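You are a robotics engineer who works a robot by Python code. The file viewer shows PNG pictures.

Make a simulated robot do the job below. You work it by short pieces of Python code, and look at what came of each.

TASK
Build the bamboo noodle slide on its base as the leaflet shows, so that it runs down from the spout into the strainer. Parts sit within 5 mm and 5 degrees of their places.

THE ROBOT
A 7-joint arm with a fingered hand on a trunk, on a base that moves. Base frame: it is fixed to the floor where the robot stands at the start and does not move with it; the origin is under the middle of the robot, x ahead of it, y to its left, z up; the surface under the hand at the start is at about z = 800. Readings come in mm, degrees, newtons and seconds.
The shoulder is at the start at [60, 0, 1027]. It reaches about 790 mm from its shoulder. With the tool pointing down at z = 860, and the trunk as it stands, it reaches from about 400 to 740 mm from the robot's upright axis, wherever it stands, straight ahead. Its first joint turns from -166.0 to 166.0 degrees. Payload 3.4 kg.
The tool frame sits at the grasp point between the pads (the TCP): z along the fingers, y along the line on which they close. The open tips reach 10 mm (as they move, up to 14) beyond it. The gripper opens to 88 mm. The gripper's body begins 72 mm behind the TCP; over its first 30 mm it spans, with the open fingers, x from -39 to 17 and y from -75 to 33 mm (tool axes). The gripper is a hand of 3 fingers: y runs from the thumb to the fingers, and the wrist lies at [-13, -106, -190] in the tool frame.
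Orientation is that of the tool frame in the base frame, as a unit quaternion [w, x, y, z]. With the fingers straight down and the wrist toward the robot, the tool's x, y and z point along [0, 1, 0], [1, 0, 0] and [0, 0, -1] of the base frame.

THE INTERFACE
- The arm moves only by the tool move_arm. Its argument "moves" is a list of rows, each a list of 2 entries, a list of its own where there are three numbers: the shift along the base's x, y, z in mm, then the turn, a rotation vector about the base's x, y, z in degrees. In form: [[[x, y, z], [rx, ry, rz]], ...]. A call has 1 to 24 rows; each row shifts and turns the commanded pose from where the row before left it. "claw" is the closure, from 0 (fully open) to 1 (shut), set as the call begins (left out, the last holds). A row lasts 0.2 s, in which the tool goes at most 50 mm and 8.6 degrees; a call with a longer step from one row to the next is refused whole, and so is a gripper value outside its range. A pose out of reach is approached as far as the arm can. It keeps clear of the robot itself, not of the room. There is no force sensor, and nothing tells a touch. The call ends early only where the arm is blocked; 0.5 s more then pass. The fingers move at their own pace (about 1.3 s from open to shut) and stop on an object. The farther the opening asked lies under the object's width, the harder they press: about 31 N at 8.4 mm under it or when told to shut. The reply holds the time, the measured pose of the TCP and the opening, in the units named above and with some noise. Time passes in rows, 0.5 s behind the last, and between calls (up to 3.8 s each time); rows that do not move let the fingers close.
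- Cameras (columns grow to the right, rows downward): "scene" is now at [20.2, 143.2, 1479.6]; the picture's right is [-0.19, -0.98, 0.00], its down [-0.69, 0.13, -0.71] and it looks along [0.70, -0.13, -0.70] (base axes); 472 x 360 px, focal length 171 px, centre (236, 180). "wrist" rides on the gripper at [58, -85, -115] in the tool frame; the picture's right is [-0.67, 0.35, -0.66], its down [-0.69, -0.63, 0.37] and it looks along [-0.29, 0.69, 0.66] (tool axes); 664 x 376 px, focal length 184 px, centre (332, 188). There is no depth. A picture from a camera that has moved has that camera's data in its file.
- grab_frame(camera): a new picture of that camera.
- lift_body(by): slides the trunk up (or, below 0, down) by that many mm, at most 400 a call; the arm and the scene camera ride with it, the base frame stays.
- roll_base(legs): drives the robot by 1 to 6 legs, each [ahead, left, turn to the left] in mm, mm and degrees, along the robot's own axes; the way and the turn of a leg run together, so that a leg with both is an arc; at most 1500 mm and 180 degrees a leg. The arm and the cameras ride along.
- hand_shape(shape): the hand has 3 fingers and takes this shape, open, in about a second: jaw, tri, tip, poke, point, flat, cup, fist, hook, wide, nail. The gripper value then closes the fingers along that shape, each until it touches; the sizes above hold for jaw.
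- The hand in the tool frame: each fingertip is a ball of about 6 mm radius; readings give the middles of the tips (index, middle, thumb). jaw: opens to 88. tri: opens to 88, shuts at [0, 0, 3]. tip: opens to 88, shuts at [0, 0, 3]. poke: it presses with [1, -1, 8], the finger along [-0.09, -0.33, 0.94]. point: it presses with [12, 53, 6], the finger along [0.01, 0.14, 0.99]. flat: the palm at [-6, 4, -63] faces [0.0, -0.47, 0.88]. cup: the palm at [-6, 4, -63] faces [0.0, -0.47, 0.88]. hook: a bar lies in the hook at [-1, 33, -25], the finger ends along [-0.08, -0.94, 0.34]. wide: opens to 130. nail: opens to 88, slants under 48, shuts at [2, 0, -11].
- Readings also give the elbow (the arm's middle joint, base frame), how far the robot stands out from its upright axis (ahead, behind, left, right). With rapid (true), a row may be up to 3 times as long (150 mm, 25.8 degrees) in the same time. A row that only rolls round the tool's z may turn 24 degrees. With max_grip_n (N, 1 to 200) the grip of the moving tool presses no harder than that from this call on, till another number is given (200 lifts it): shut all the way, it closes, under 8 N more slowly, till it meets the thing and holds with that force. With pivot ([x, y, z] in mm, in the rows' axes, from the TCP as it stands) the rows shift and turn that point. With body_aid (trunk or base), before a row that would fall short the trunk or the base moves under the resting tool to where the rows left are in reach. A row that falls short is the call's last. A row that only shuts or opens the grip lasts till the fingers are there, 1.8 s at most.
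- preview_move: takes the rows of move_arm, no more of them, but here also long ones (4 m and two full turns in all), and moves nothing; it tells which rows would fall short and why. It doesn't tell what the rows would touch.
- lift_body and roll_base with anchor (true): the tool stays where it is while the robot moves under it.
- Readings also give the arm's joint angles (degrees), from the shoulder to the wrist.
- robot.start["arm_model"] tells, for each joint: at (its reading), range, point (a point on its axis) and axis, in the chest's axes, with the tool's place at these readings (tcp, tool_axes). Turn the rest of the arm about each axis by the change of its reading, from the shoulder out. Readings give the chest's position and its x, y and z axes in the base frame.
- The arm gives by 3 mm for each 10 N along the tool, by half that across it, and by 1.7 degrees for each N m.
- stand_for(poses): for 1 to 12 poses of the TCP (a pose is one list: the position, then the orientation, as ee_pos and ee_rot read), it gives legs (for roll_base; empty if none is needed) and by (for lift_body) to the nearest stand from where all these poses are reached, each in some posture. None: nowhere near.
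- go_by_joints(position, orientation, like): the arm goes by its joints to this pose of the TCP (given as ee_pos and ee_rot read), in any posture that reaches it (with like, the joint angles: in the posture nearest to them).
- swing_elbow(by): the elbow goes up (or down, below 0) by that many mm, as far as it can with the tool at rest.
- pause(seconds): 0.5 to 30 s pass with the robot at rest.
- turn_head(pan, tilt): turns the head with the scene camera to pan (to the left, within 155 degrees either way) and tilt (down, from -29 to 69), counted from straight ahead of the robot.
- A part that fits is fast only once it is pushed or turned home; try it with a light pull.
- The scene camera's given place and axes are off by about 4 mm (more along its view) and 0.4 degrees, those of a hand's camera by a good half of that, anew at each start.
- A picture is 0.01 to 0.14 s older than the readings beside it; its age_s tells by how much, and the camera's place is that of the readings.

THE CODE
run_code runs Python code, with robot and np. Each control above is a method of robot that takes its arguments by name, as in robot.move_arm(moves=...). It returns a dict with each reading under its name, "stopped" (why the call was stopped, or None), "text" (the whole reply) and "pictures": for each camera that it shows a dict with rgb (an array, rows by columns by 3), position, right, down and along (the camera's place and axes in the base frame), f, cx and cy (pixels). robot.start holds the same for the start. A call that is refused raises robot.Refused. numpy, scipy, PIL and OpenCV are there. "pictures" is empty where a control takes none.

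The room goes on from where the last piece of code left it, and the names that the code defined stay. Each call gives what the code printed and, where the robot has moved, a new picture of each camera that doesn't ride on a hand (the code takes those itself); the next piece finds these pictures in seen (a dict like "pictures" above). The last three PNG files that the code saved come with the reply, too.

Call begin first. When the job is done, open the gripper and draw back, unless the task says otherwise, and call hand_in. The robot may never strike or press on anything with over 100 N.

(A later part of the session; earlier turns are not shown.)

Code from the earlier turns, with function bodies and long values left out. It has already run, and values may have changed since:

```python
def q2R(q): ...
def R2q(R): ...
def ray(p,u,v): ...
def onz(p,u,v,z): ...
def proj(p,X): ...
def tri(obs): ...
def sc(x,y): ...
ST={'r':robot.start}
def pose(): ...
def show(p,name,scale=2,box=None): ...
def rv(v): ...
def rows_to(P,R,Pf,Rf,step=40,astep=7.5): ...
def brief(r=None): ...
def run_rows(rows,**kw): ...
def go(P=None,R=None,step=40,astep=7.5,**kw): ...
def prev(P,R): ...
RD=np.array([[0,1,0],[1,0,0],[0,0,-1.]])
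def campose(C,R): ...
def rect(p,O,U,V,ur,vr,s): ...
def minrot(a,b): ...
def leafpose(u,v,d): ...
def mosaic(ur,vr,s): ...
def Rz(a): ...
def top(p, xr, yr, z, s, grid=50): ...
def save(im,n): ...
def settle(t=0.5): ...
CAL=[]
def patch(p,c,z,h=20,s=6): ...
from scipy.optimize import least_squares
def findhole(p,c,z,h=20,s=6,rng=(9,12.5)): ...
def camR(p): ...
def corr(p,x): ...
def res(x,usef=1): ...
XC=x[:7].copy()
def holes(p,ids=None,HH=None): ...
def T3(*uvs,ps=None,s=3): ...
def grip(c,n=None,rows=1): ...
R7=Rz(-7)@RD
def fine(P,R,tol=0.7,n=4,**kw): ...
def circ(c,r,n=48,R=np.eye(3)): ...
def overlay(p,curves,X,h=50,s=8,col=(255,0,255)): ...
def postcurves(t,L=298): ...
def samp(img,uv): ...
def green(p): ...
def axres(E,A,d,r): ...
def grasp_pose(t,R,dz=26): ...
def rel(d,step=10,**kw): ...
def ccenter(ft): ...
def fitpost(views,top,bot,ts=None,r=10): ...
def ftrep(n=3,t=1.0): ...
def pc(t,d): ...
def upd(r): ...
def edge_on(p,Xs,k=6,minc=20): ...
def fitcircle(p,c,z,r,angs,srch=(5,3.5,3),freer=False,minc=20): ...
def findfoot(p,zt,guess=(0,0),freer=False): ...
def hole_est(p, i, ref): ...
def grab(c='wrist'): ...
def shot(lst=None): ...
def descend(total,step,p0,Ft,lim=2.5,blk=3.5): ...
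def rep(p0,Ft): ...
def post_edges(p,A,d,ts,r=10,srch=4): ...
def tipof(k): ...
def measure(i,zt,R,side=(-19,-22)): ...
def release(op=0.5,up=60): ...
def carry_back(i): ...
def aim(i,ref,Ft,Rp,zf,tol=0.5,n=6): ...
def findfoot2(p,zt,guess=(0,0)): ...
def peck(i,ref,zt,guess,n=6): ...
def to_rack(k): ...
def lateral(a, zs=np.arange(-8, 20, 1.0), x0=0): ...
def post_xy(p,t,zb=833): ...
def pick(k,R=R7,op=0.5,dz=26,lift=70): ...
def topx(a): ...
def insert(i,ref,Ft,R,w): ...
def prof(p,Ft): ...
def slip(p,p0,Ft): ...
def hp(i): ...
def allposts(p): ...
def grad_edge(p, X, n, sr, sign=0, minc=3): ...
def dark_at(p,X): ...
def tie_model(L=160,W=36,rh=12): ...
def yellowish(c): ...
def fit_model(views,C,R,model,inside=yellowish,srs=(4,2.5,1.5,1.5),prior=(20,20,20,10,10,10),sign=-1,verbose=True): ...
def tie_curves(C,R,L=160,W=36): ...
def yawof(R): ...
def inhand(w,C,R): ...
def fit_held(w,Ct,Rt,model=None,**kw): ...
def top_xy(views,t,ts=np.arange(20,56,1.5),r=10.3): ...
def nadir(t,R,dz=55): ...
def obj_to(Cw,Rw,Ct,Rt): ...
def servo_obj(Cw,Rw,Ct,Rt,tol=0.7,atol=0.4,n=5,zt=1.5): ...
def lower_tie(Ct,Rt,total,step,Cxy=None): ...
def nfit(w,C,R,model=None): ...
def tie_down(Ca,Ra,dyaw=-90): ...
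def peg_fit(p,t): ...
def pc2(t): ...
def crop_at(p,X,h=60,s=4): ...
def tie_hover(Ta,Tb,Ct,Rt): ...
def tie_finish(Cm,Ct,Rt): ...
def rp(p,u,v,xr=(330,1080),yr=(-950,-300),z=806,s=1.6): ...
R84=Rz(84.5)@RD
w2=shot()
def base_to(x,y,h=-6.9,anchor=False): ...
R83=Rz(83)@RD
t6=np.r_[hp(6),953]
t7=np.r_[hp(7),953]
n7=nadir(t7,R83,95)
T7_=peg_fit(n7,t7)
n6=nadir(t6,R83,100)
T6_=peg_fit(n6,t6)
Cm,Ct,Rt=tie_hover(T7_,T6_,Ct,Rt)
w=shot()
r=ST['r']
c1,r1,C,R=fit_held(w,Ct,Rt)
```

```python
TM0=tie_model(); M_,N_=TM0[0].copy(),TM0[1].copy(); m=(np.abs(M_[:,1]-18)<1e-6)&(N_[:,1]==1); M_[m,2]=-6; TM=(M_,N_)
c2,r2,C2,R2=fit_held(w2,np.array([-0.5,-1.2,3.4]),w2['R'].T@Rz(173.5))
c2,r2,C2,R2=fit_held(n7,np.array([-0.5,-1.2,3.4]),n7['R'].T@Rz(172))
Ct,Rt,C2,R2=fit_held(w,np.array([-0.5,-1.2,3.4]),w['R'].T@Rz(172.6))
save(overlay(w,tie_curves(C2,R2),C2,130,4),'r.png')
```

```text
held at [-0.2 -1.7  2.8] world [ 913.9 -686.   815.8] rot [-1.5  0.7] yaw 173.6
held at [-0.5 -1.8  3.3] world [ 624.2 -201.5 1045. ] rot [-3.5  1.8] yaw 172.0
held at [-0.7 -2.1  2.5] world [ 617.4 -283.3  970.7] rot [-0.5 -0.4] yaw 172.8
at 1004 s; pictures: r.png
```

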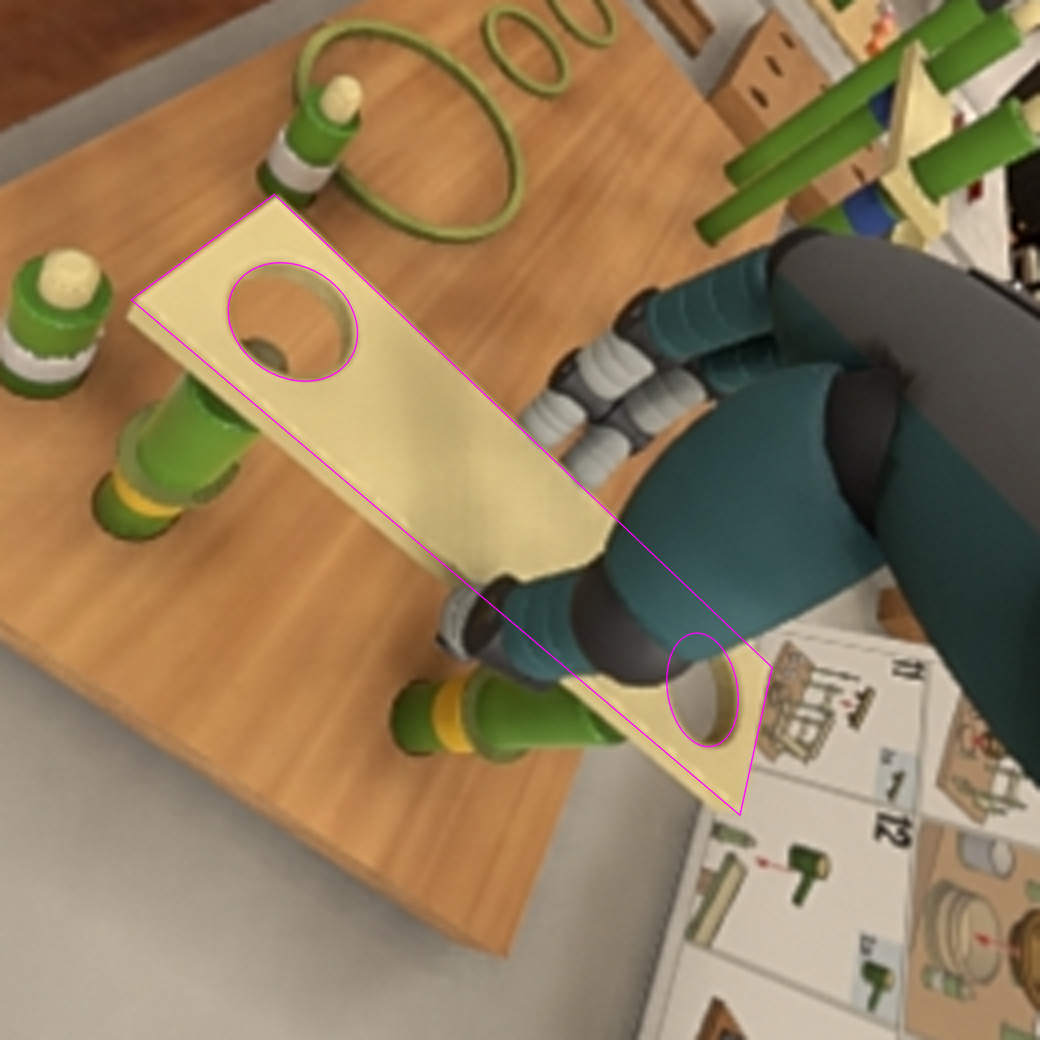

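```python
Cm=(T7_+T6_)/2; d=T7_-T6_; Rw=Rz(np.degrees(np.arctan2(d[1],d[0]))); tz=Cm[2]
Ct=np.array([-0.5,-1.6,2.9])
p=servo_obj(np.r_[Cm[:2],tz+12],Rw,Ct,Rt,tol=1.5,n=3)
rel([0,0,-15],4)
p=servo_obj(np.r_[Cm[:2],tz-4],Rw,Ct,Rt,tol=0.9,n=6); Ct,Rt,C,R=fit_held(p,Ct,Rt)
save(overlay(p,tie_curves(C,R)+pc2(T6_)+pc2(T7_),C,130,4),'r.png')
```

```text
servo [ 0.1 -1.1 -5.3] [-0.53, -0.36, -0.37]
 servo [ 0.2 -0.1 -0.8] [0.08, -0.29, -0.37]
 servo [ 1.6  1.1 -1.1] [-0.01, -0.23, -0.37]
 servo [-0.2  0.8 -1.3] [-0.13, -0.34, 0.2]
held at [-0.8 -2.   2.6] world [ 617.6 -285.1  950.6] rot [-0.3  0.1] yaw 171.9
at 1008 s; pictures: scene, r.png
```

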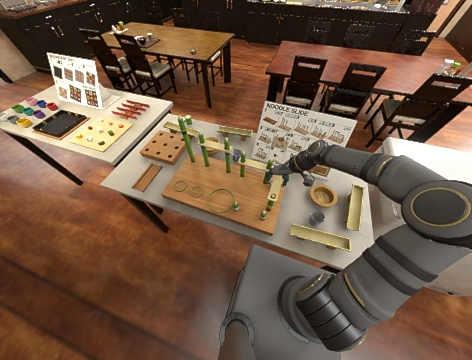

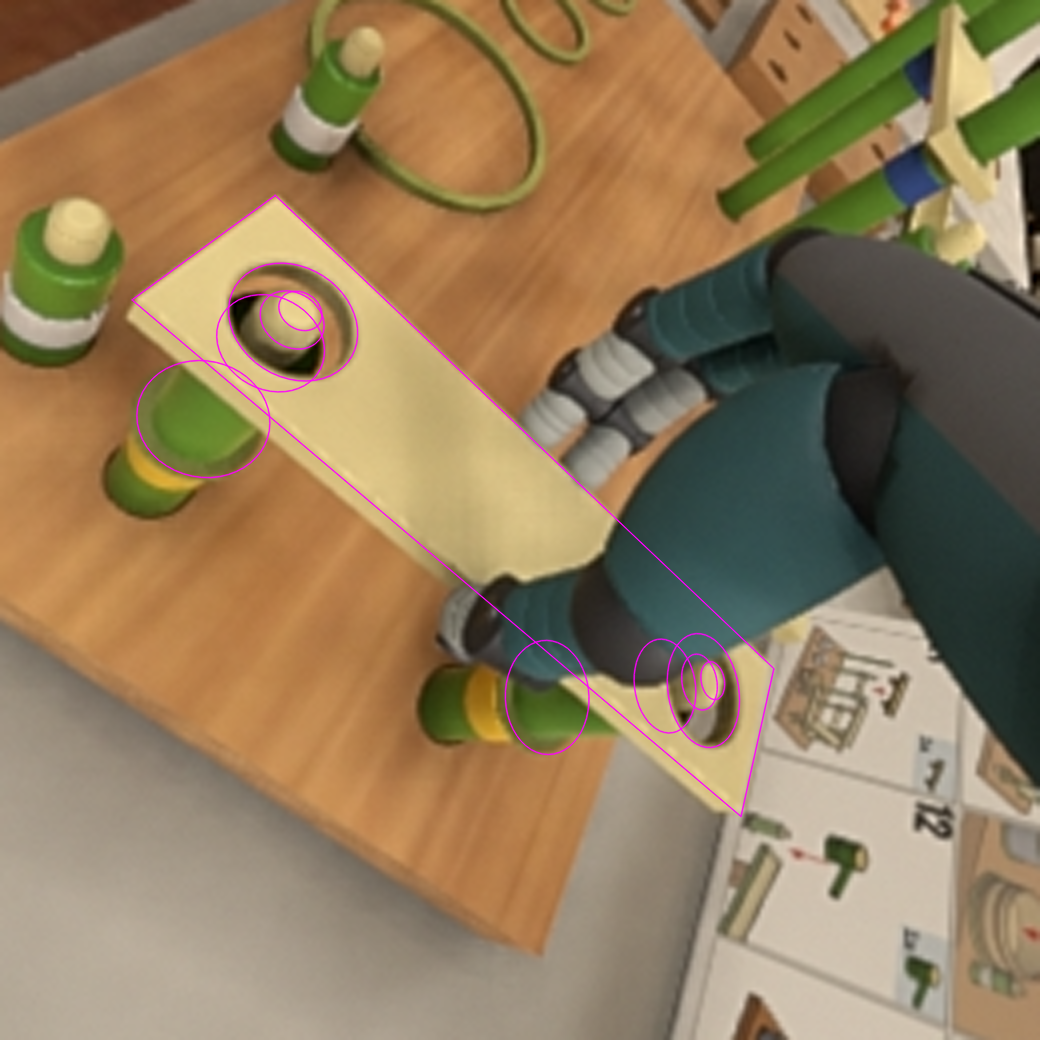

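```python
p,C,R=tie_finish(Cm,Ct,Rt)
```

```text
cmd 3 C [ 618.5 -284.3  948.2] moved [ 0.1 -0.  -0.1] rot [-0.4  0.7 -0.3] lag 0.3
cmd 6 C [ 617.3 -285.8  945.2] moved [ 0.2 -0.2 -0.5] rot [-0.2  1.3 -0.3] lag -0.1
cmd 9 C [ 617.6 -284.   942. ] moved [-0.1 -0.2 -0.4] rot [ 0.6 -0.8  0.5] lag -0.2
cmd 12 C [ 617.4 -283.3  939.7] moved [ 0.  -0.2 -0.3] rot [ 0.2 -0.4  0.2] lag 0.6
cmd 15 C [ 617.7 -284.9  936.3] moved [-0.1 -0.3 -0.6] rot [-0.   0.2  0.2] lag -0.1
cmd 18 C [ 617.8 -284.2  932.8] moved [-0.3 -0.4 -0.7] rot [ 0.6 -0.5  0.5] lag -0.7
cmd 6 C [ 618.  -284.3  926.1] moved [-0.  -0.1 -0.1] rot [-0.  -0.6  0. ] lag -1.3
cmd 12 C [ 617.  -283.8  920.7] moved [0.1 0.1 0.2] rot [-0.7  0.1 -0.3] lag -0.5
cmd 18 C [ 617.4 -283.1  915.4] moved [ 0.  -0.2 -0.1] rot [-0.5 -0.4 -0.1] lag -0.1
cmd 24 C [ 618.6 -283.2  909.3] moved [-0.  -0.1 -0.1] rot [-0.3 -0.2 -0.1] lag -0.1
cmd 2 C [ 617.6 -283.8  906.9] moved [-0.   0.1 -0. ] rot [0.  0.1 0. ] lag -1.1
cmd 4 C [ 616.4 -284.8  905.8] moved [ 0.   0.  -0.1] rot [0.3 0.5 0.1] lag -0.3
cmd 6 C [ 618.3 -284.9  903. ] moved [0. 0. 0.] rot [ 0.1  0.6 -0. ] lag -1.0
cmd 8 C [ 615.9 -284.8  899.4] moved [-0.  -0.  -0.1] rot [0.3 0.5 0.1] lag -2.7
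cmd 10 C [ 618.1 -284.6  897.8] moved [ 0. -0.  0.] rot [0.3 0.2 0.1] lag -2.2
cmd 12 C [ 616.9 -284.1  897.3] moved [ 0.1 -0.  -0.2] rot [-0.5  0.4  0.1] lag -0.9
True
at 1020 s; pictures: scene, r.png
```

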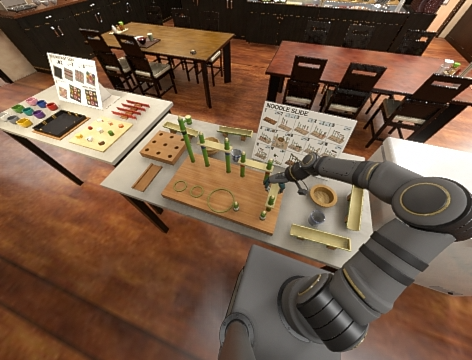

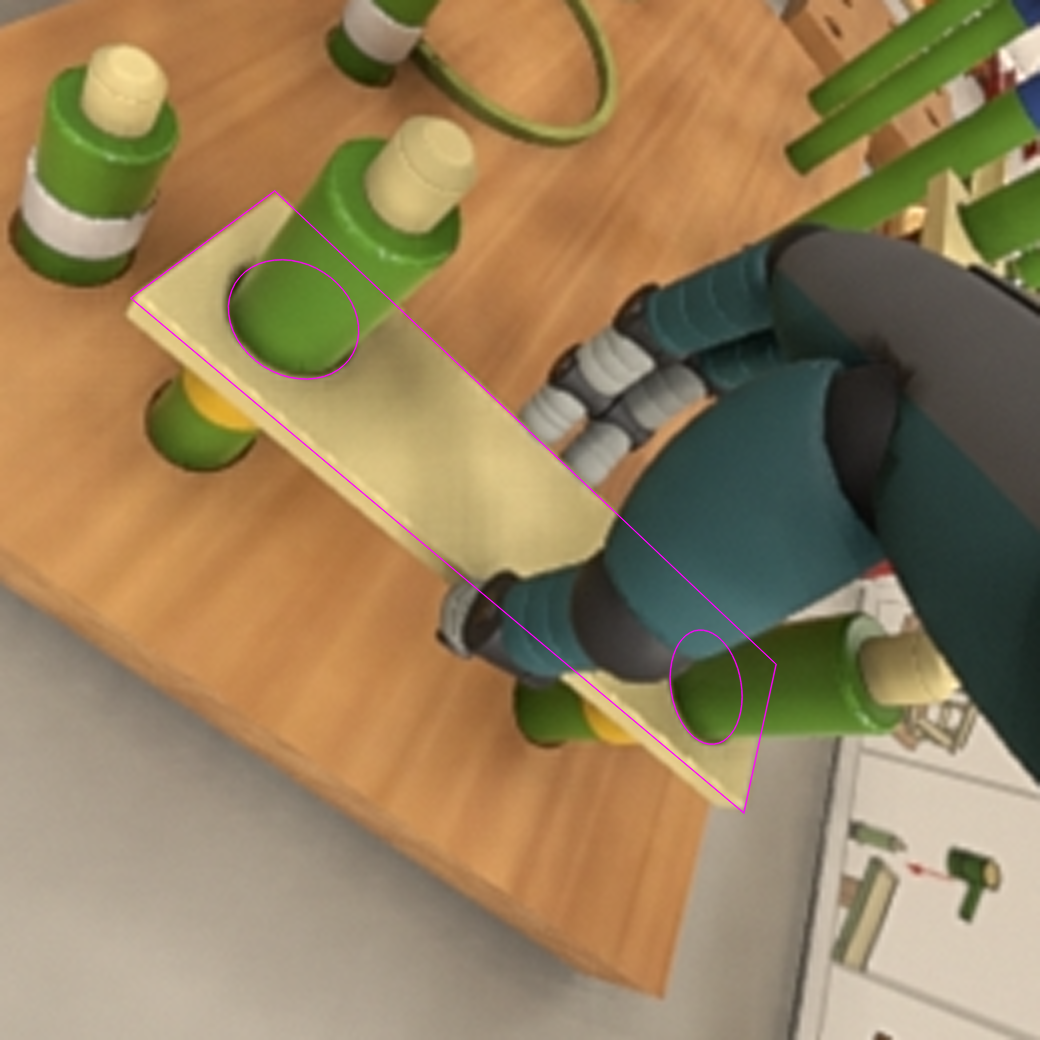

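```python
grip(0.55); grip(0.4); w=shot(); C1,R1=fit_model([w],C,Rz(172.6),TM)
rel([0,0,100],15); go([600,-420,1030],Rz(30)@RD)
VR=[]
for P,yaw in[((630,-545,980),-7),((560,-470,950),-7),((690,-570,960),-7),((600,-620,960),-7)]:
    go(P,Rz(yaw)@RD); shot(VR)
show(VR[0],'a.png',3,(0,0,400,376)); show(VR[1],'b.png',3,(0,0,400,376))
save(top(CAL[9],(470,680),(-150,210),841,3.5),'c.png')
```

```text
fit [ 617.1 -284.3  896.7] rot [ -0.2  -4.2 172.5] n [86] med res 0.14
go err [3.  0.6 1.4] 0.1
go err [-3.4 -1.5 -1.5] 0.2
at 1035 s; pictures: scene, a.png, b.png, c.png
```

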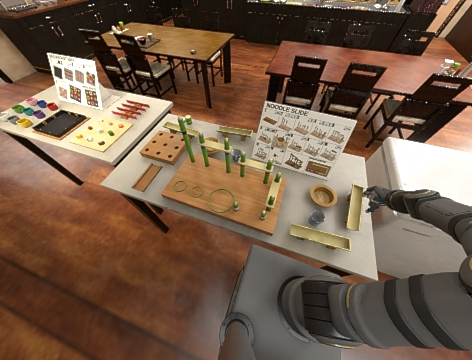

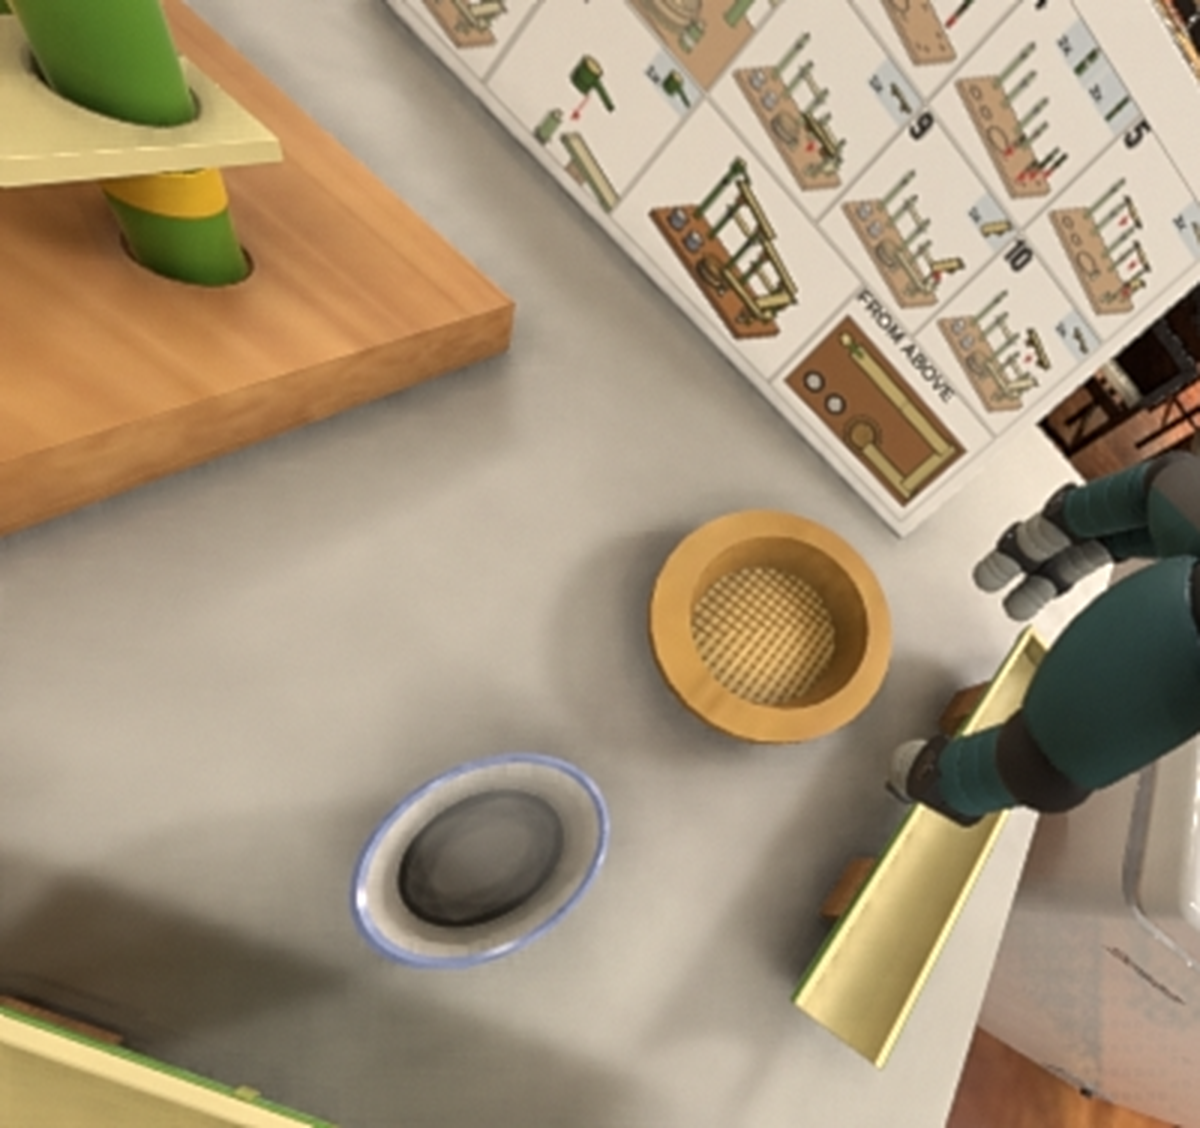

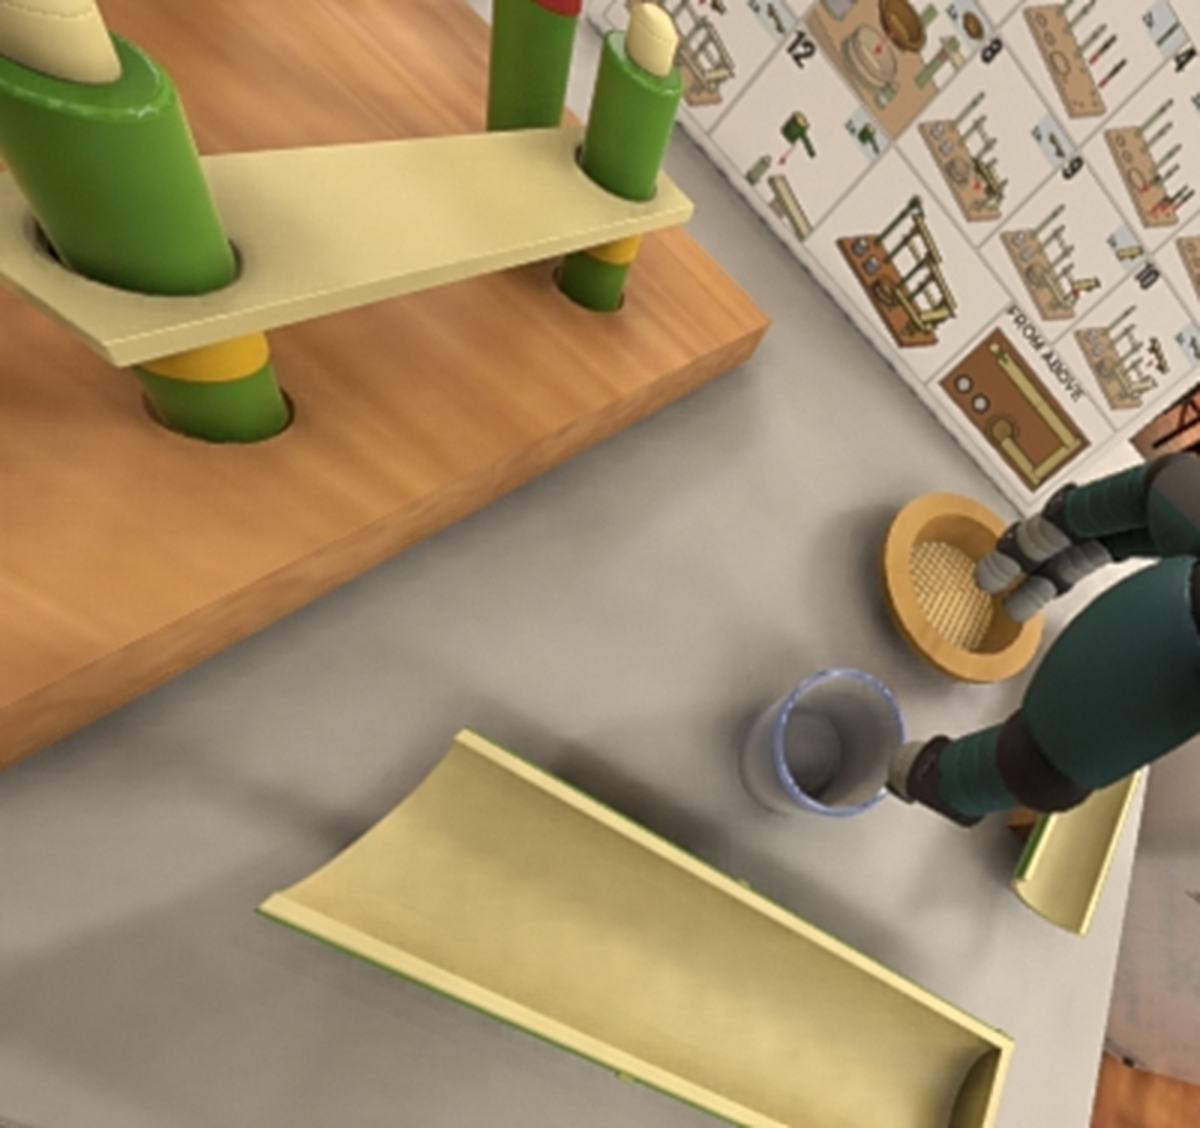

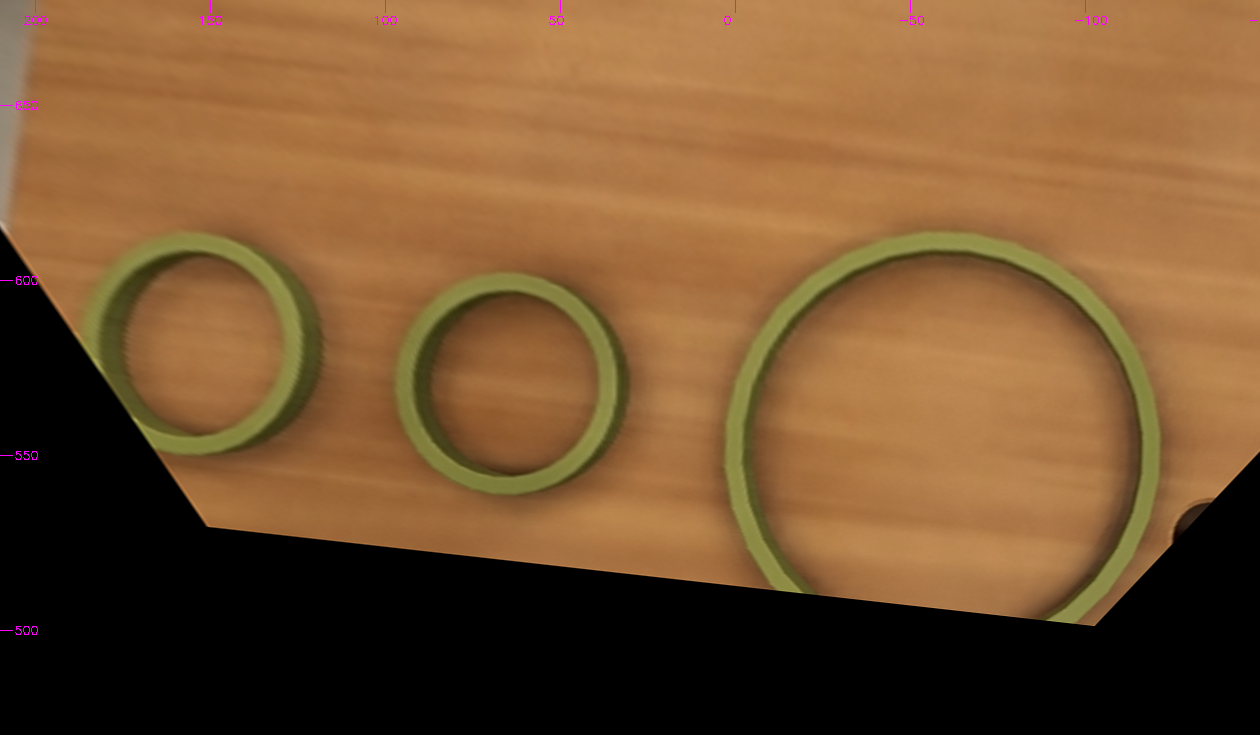

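```python
def hand_px(p,X):
    c=dark_at(p,X); return (c.sum(-1)<150)|((c[...,1]>c[...,0]+5)&(c[...,2]>c[...,0]+3)&(c.sum(-1)<330))
def circ_mv(views,c,r,side='all',srs=(5,3,2,1.5),fixr=False,fixz=False,sign=0,minc=6,verbose=True,angsel=None):
    c=np.array(c,float); an=np.radians(np.arange(0,360,5)); N=np.stack([np.cos(an),np.sin(an),0*an],1)
    for sr in srs:
        obs=[]
        for p in views:
            X=c+N*r; off,mm=grad_edge(p,X,N,sr,sign,minc=minc); ok=~np.isnan(off)
            v=p['position']-c; v[2]=0; dn=np.linalg.norm(v); cs=(N@v-r)
            if side=='far': ok&=cs<0
            if side=='near': ok&=cs>0
            if angsel is not None: ok&=angsel(N)
            ok[ok]=~(hand_px(p,X[ok]+N[ok]*(off[ok,None]+2.5))|hand_px(p,X[ok]+N[ok]*(off[ok,None]-2.5)))
            E=X[ok]+N[ok]*off[ok,None]; obs.append((p['position'],E-p['position']))
        def f(x):
            o=[]
            for C,d in obs:
                Q=C+d*((x[2]-C[2])/d[:,2])[:,None]; o.append(np.linalg.norm(Q[:,:2]-x[:2],axis=1)-x[3])
            return np.r_[np.concatenate(o),(x[3]-r)*(100 if fixr else 0.02),(x[2]-c[2])*(100 if fixz else 0.02)]
        so=least_squares(f,np.r_[c,r],loss='soft_l1',f_scale=0.3); c=so.x[:3]; r=so.x[3]
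    if verbose: print('circle',c,'r %.1f'%r,[len(o[1]) for o in obs],'med %.2f'%np.median(np.abs(so.fun)))
    return c,r
CC=[corr(p,XC) for p in CAL]
RG={}
for k,c,r in(('s1',[582,154,843],31.5),('s2',[570.5,65,843],31.5),('big',[552,-59,843],61.5)):
    RG[k]=circ_mv([CC[9],CC[10],CC[4],CC[7],CC[8],CC[5]],c,r,side='far',srs=(3,2,1.5))
    circ_mv([CC[9],CC[10],CC[4],CC[7],CC[8],CC[5]],RG[k][0],r-5,side='near',srs=(2,1.5),fixz=True)
X,e=T3((482,861),(840,742),ps=VR[:2]); print(X,e)
cu,cr=circ_mv(VR,X,28,side='far',srs=(4,3,2,1.5))
X,e=T3((770,626),(962,587),ps=VR[:2]); print(X,e)
st,sr_=circ_mv(VR,X,60,side='far',srs=(6,4,2,1.5))
save(np.vstack([np.hstack([overlay(v,[circ(cu,cr),circ([cu[0],cu[1],802],24)],cu-[0,0,20],60,3) for v in VR]),np.hstack([overlay(v,[circ(st,sr_),circ(st,45),circ([st[0],st[1],802],40)],st-[0,0,15],60,3) for v in VR])]),'r.png')
```

```text
circle [583.1 153.6 841.2] r 31.0 [23, 14, 25, 0, 0, 0] med 0.29
circle [582.7 153.8 841.2] r 26.3 [33, 26, 27, 0, 0, 0] med 0.31
circle [571.1  65.6 839.7] r 31.6 [41, 39, 29, 0, 13, 10] med 0.22
circle [571.1  65.6 839.7] r 26.5 [33, 33, 31, 0, 11, 20] med 0.27
circle [551.8 -59.6 840.9] r 61.9 [54, 56, 37, 14, 34, 33] med 0.33
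circle [552.3 -60.6 840.9] r 55.4 [0, 18, 29, 17, 0, 15] med 0.27
[ 560.3 -482.4  851.1] 0.1
circle [ 562.4 -484.2  852.2] r 27.3 [66, 26, 5, 39] med 0.41
[ 684.8 -517.6  828.5] 0.1
circle [ 681.4 -516.8  828.9] r 58.6 [24, 12, 23, 17] med 0.65
at 1035 s; pictures: r.png
```

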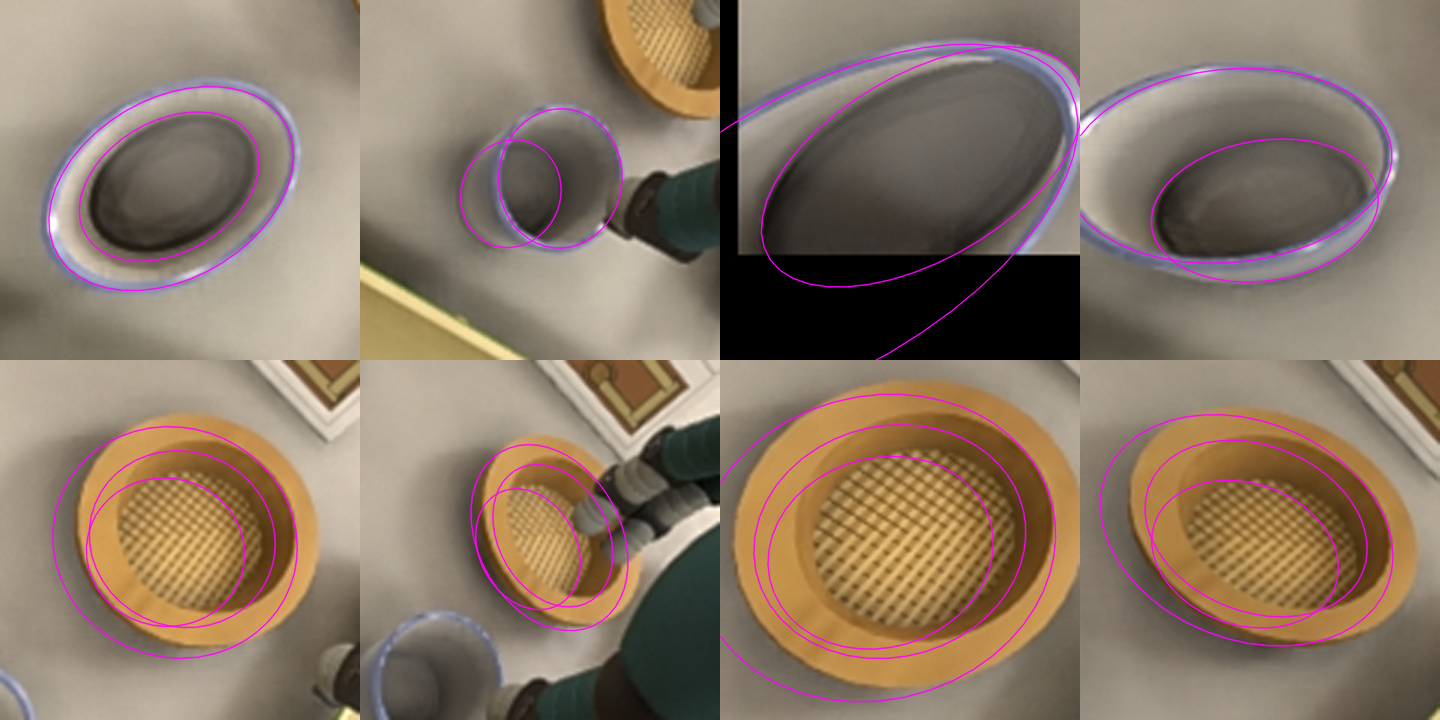

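```python
go([560,-480,1060],R7)
base_to(175,-230,anchor=True)
grip(0.12)
go([630,-545,980],R7); a1=shot(); go([562,-484,900],R7,step=20); a2=shot()
cu,cr=circ_mv([a1,a2],[562,-484,853],28.7,side='far',srs=(3,2,1.2),fixr=True)
circ_mv([a1],cu,28.7,side='far',srs=(2,1.2),fixz=True)
save(np.hstack([overlay(v,[circ(cu,cr),circ([cu[0],cu[1],802],24.5)],cu-[0,0,20],70,5) for v in (a1,a2)]),'r.png')
```

```text
go err [ 2.6  2.7 -2.1] 0.3
base [170.0, -230.4, -6.8] tcp [562.5, -476.3, 1057.7] [93.1, 1.9, 53.7, 115.2, 34.7, 39.5, -62.3]
circle [ 563.1 -483.8  851.1] r 28.7 [59, 32] med 0.33
circle [ 562.3 -483.8  851.1] r 27.9 [61] med 0.10
at 1046 s; pictures: scene, r.png
```

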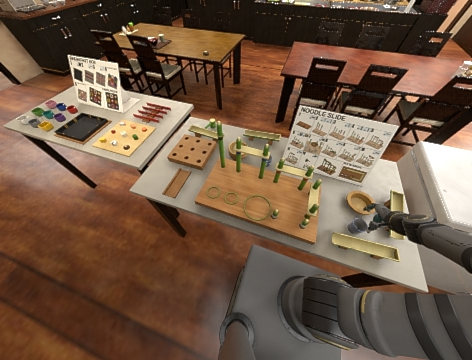

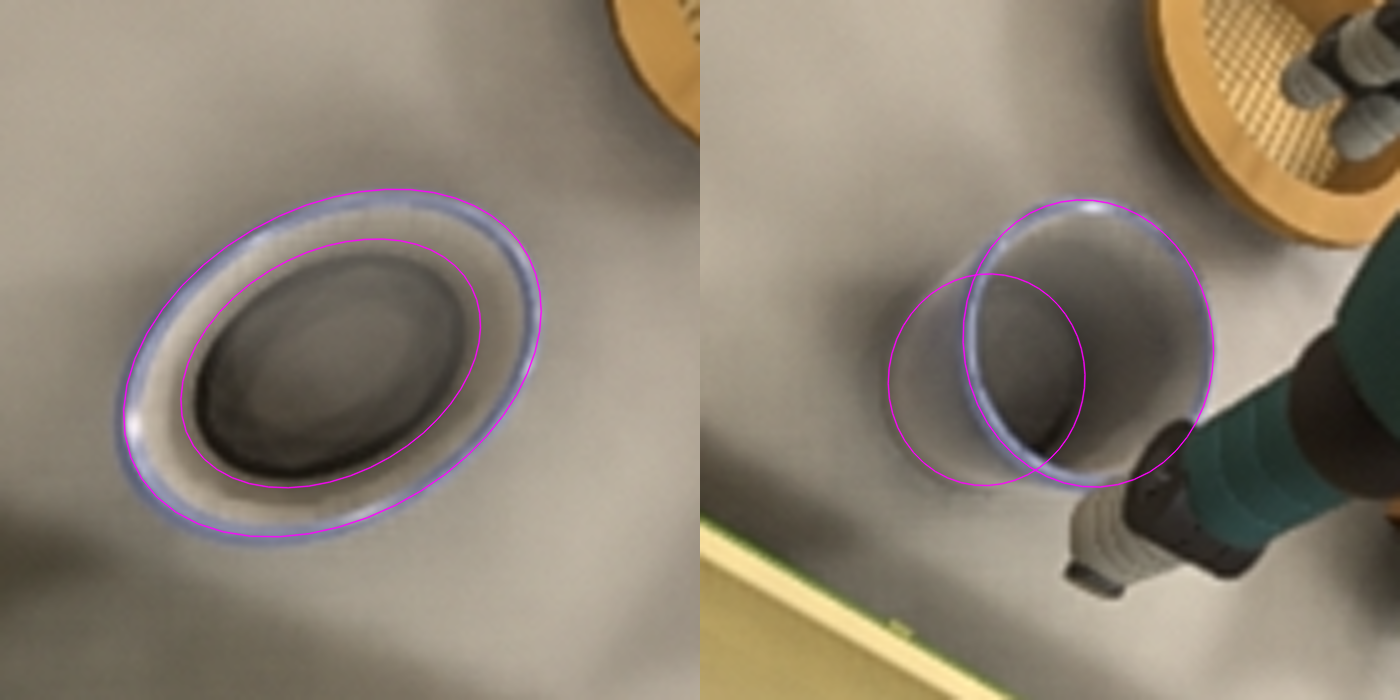

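```python
R60=Rz(60)@RD; cu=np.array([561.8,-483.3,852.])
go(cu+[0,0,45],R60); fine(cu+[0,0,40],R60,tol=1.2,n=2); w1=shot()
go(cu+[0,0,-11],R60,step=8); print(fine(cu+[0,0,-11],R60,tol=1.2,n=3)); w2=shot()
grip(0.32); grip(0.43,rows=2); r=settle(); print(r['grip_width'],r['fingertips']); w3=shot()
rel([0,0,12],4); settle(1.5); w4=shot(); print(ST['r']['grip_width'],ST['r']['fingertips'])
def cupc(c): return [circ(c,28.7),circ(c-[0,0,50],24.5)]
save(np.hstack([overlay(w2,cupc(cu),cu-[0,0,20],80,3),overlay(w3,cupc(cu),cu-[0,0,20],80,3),overlay(w4,cupc(cu+w4['P']-w3['P']),cu-[0,0,8],80,3)]),'r.png')
```

```text
[-2.3  0.2 -0.1]
50.0 [[7.0, 31.3, 4.9], [-7.5, 30.8, 3.1], [1.3, -32.7, 3.1]]
49.5 [[7.0, 31.3, 4.9], [-7.1, 30.6, 3.3], [-0.6, -31.7, 2.2]]
at 1062 s; pictures: scene, r.png
```

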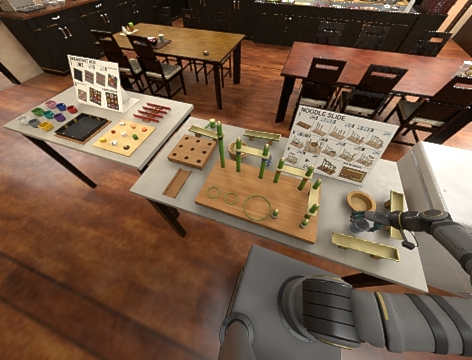

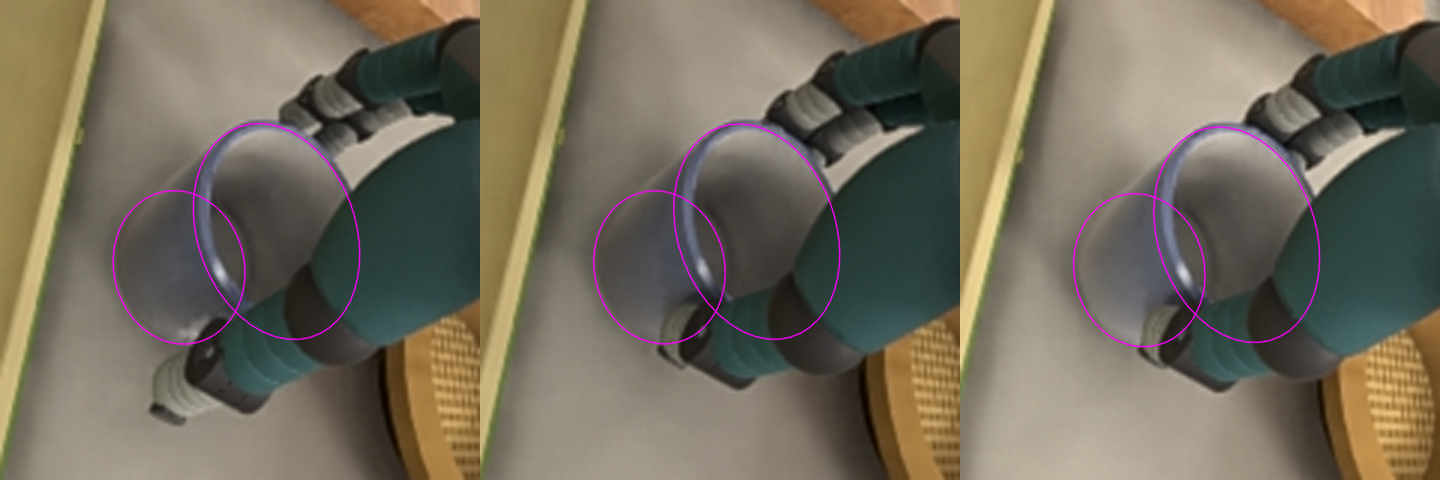

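```python
Cu_t=w3['R'].T@(cu-w3['P'])
grip(0.468,rows=2); r=settle(2); print(r['grip_width'],r['fingertips'])
rel([0,0,15],5); run_rows([[[0,0,6],[0,0,0]],[[0,0,-6],[0,0,0]]]*2); settle(2); w5=shot(); print(ST['r']['grip_width'],ST['r']['fingertips'],Cu_t)
c=w5['P']+w5['R']@Cu_t
save(overlay(w5,cupc(c),c-[0,0,20],80,5),'r.png')
```

```text
49.0 [[8.3, 30.0, 3.7], [-7.1, 29.6, 3.6], [0.0, -31.8, 2.5]]
49.1 [[6.9, 30.0, 3.7], [-6.7, 31.6, 3.6], [0.0, -30.5, 2.8]] [-1.4  0.  -9.8]
at 1070 s; pictures: scene, r.png
```

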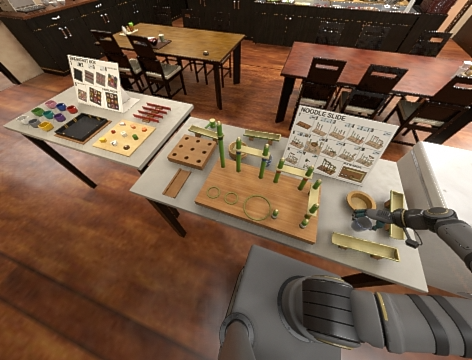

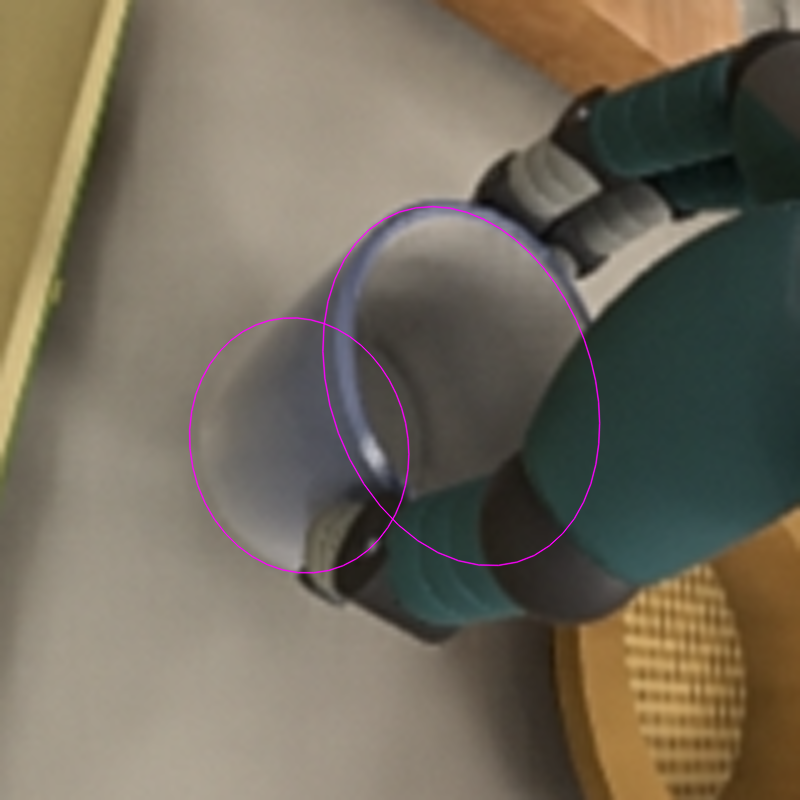

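```python
go([560,-484,1030],R60,step=20); go([560,-250,1030],Rz(25)@RD,step=25,astep=5); go([575,-20,1030],R7,step=25,astep=5)
go([625,15,920],R7,step=20); a1=shot()
s2,_=circ_mv([a1],np.r_[RG['s2'][0][:2],841],31.5,side='far',srs=(4,2,1.5),fixz=True)
s2b,_=circ_mv([a1],s2,26.5,side='near',srs=(2,1.5),fixz=True)
cb=a1['P']+a1['R']@np.array([-2,1,39]); cb2,rb=circ_mv([a1],cb,24.5,side='near',srs=(4,2.5,2),fixz=True,fixr=True); print(a1['R'].T@(cb2-a1['P']))
save(overlay(a1,[circ(s2,31.5),circ(s2,26.5),circ(cb2,24.5)],(cb+s2)/2,110,5),'r.png')
```

```text
go err [-3.   0.7  0.6] 0.3
circle [570.7  64.3 841. ] r 29.3 [53] med 0.35
circle [569.3  61.8 841. ] r 26.8 [11] med 0.02
circle [625.3  11.9 879.8] r 24.5 [25] med 0.16
[-1.8  1.1 39. ]
at 1081 s; pictures: scene, r.png
```

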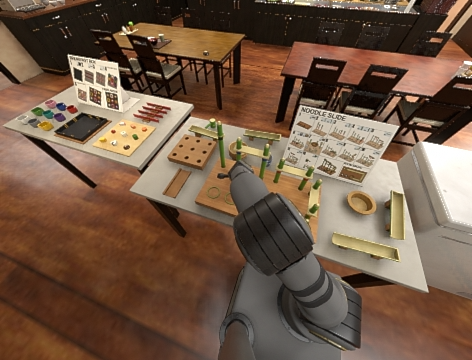

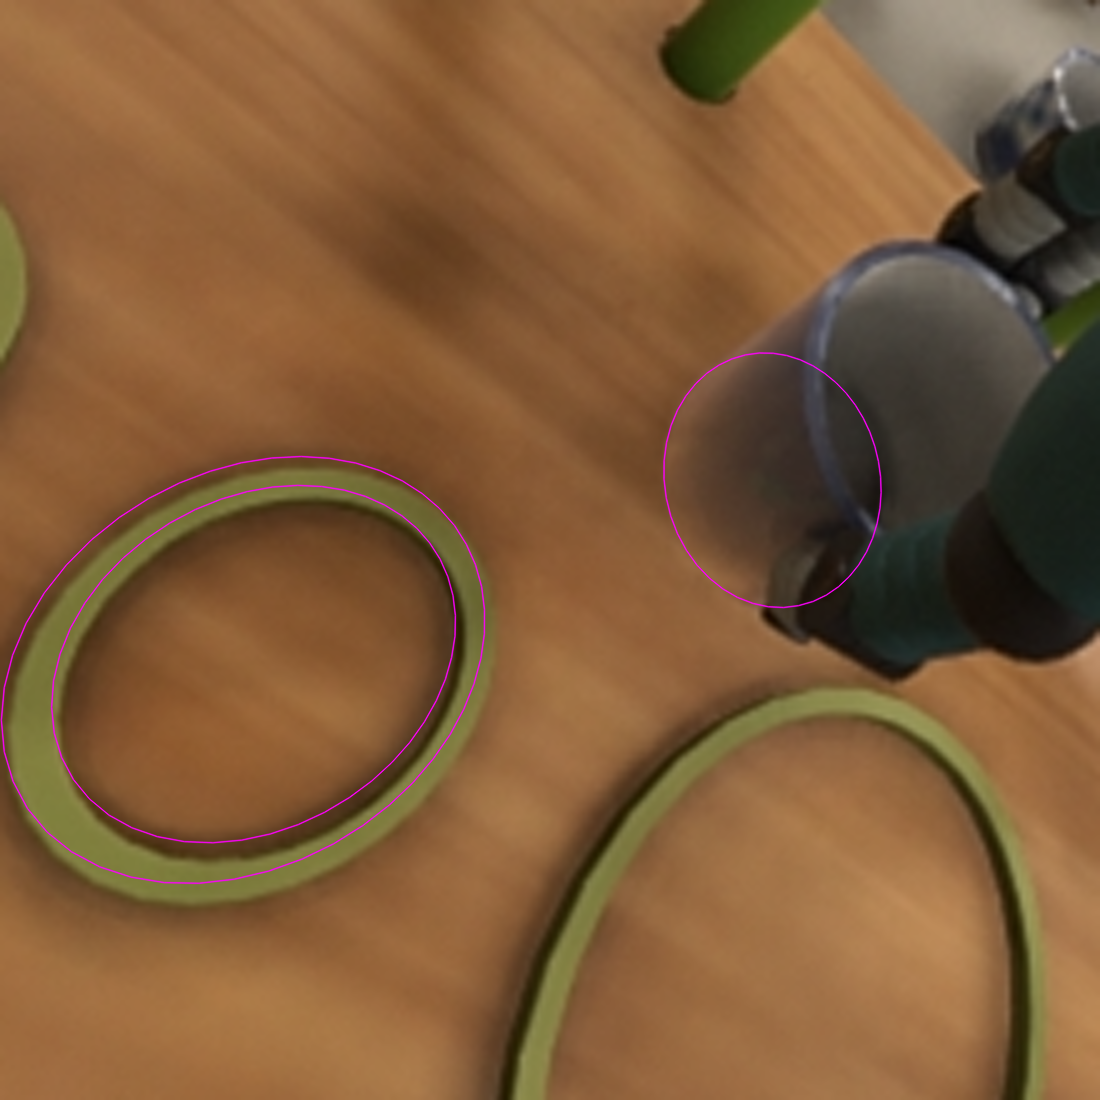

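```python
def ringfit(p,c,r,z=841.5):
    a=p['rgb'].astype(float); g=np.clip(a[...,1]-0.8*a[...,0]-10,0,None)*(a[...,2]<0.7*a[...,1]); c=np.array(c[:2],float)
    for sr in(9,6,5):
        pts=[]
        for an in np.radians(np.arange(0,360,5)):
            u=np.array([np.cos(an),np.sin(an),0]); ss=np.arange(r-sr,r+sr,0.15); X=np.r_[c,z]+ss[:,None]*u; uv=proj(p,X)
            if uv.min()<1 or uv[:,0].max()>662 or uv[:,1].max()>374: continue
            v=samp(g,uv); m=v>0.5*v.max()
            if v.max()<8 or m[0] or m[-1] or not 3.3<m.sum()*0.15<7.5: continue
            pts.append(X[m].mean(0)[:2])
        pts=np.array(pts); so=least_squares(lambda x:np.linalg.norm(pts-x,axis=1)-r,c,loss='soft_l1',f_scale=0.4); c=so.x
    print('ring',c,len(pts),'mean %.2f sd %.2f'%(so.fun.mean(),so.fun.std())); return np.r_[c,z]
s2=ringfit(a1,RG['s2'][0],29); big=ringfit(a1,RG['big'][0],59)
Cb_t=np.array([-1.8,1.1,39])
go(np.r_[s2[:2],865]-R7@Cb_t,R7,step=15); go(np.r_[s2[:2],848]-R7@Cb_t,R7,step=6)
for it in range(4):
    p=shot(); s=ringfit(p,s2,29); cb=p['P']+p['R']@Cb_t; e=np.r_[(s[:2]+s2[:2])/2,846]-cb; print(e)
    if np.linalg.norm(e[:2])<0.9 and abs(e[2])<2: break
    if it<3: rel(e*0.85)
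save(overlay(p,[circ(s,31.5),circ(s,26.5),circ(cb,24.5)],cb,70,7),'r.png')
```

```text
ring [569.   61.9] 66 mean 0.07 sd 0.07
ring [550.7 -63.4] 40 mean 0.35 sd 0.46
go err [-0.2  1.6  2.7] 0.2
ring [569.4  64.8] 3 mean 0.00 sd 0.03
[ 0.5  1.2 -1.7]
ring [569.2  65.3] 3 mean 0.00 sd 0.02
[-1.2  0.   0.3]
ring [569.8  63.1] 3 mean -0.00 sd 0.05
[ 0.4 -0.1 -0.1]
at 1086 s; pictures: scene, r.png
```

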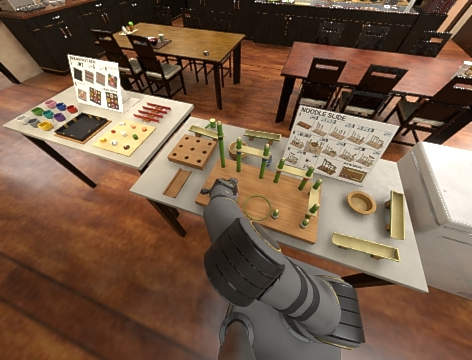

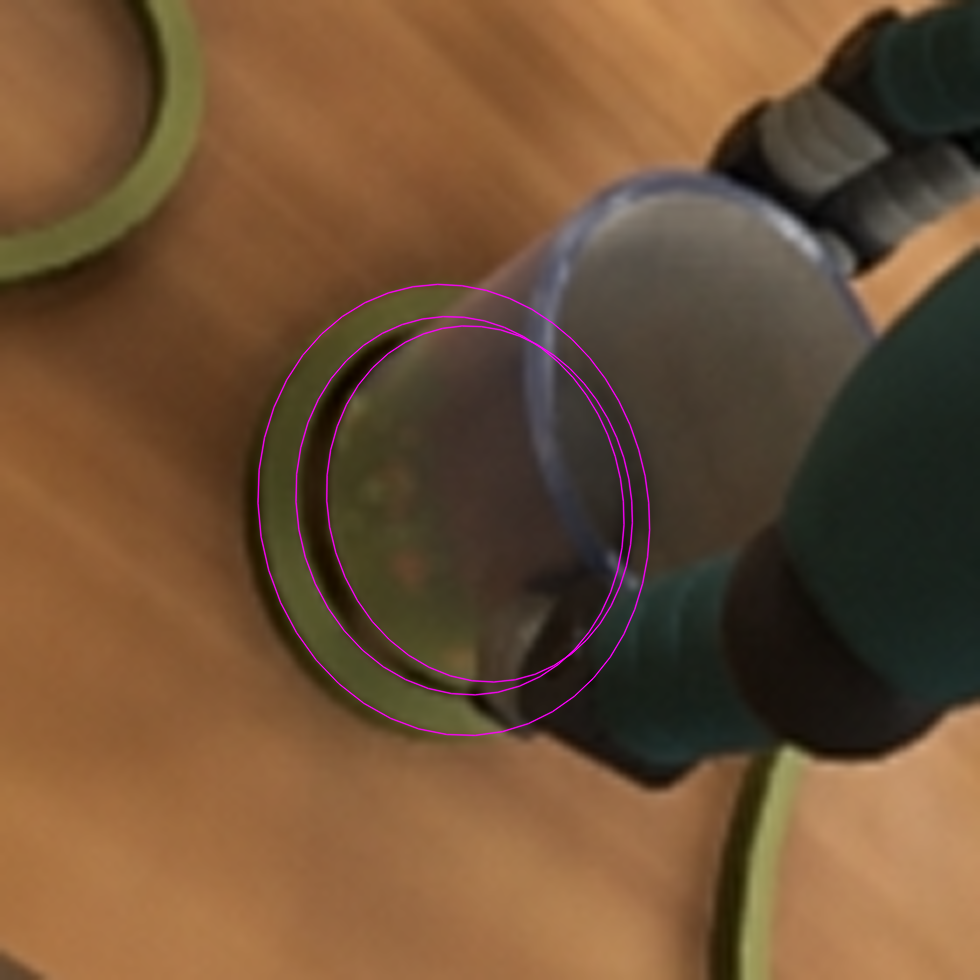

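```python
def touch_down(maxd,step=2,lag=2.2,xy=None):
    z0=pose()[0][2]; cmd=0
    while cmd<maxd-1e-6:
        d=np.array([0,0,-float(step)])
        if xy is not None: d[:2]=np.clip((xy-pose()[0][:2])*0.4,-1,1)
        rel(d,step/2); cmd+=step; r=settle(); l=cmd-(z0-r['ee_pos'][2]); print('cmd',cmd,r['ee_pos'],'lag %.1f'%l)
        if l>lag: return True
    return False
touch_down(14,xy=pose()[0][:2]); p=shot(); cb=p['P']+p['R']@Cb_t; print(cb)
save(overlay(p,[circ(s,31.5),circ(s,26.5),circ(cb,24.5),circ(cb+[0,0,50],28.7)],cb,70,7),'r.png')
```

```text
cmd 2 [568.3, 63.9, 881.9] lag -1.5
cmd 4 [568.1, 65.3, 880.4] lag -1.0
cmd 6 [569.6, 64.5, 879.3] lag -0.1
cmd 8 [569.6, 63.2, 876.6] lag -0.8
cmd 10 [570.0, 65.2, 875.7] lag 0.3
cmd 12 [569.6, 65.5, 874.9] lag 1.5
cmd 14 [568.6, 64.8, 872.9] lag 1.5
[569.2  63.6 833.8]
at 1097 s; pictures: scene, r.png
```

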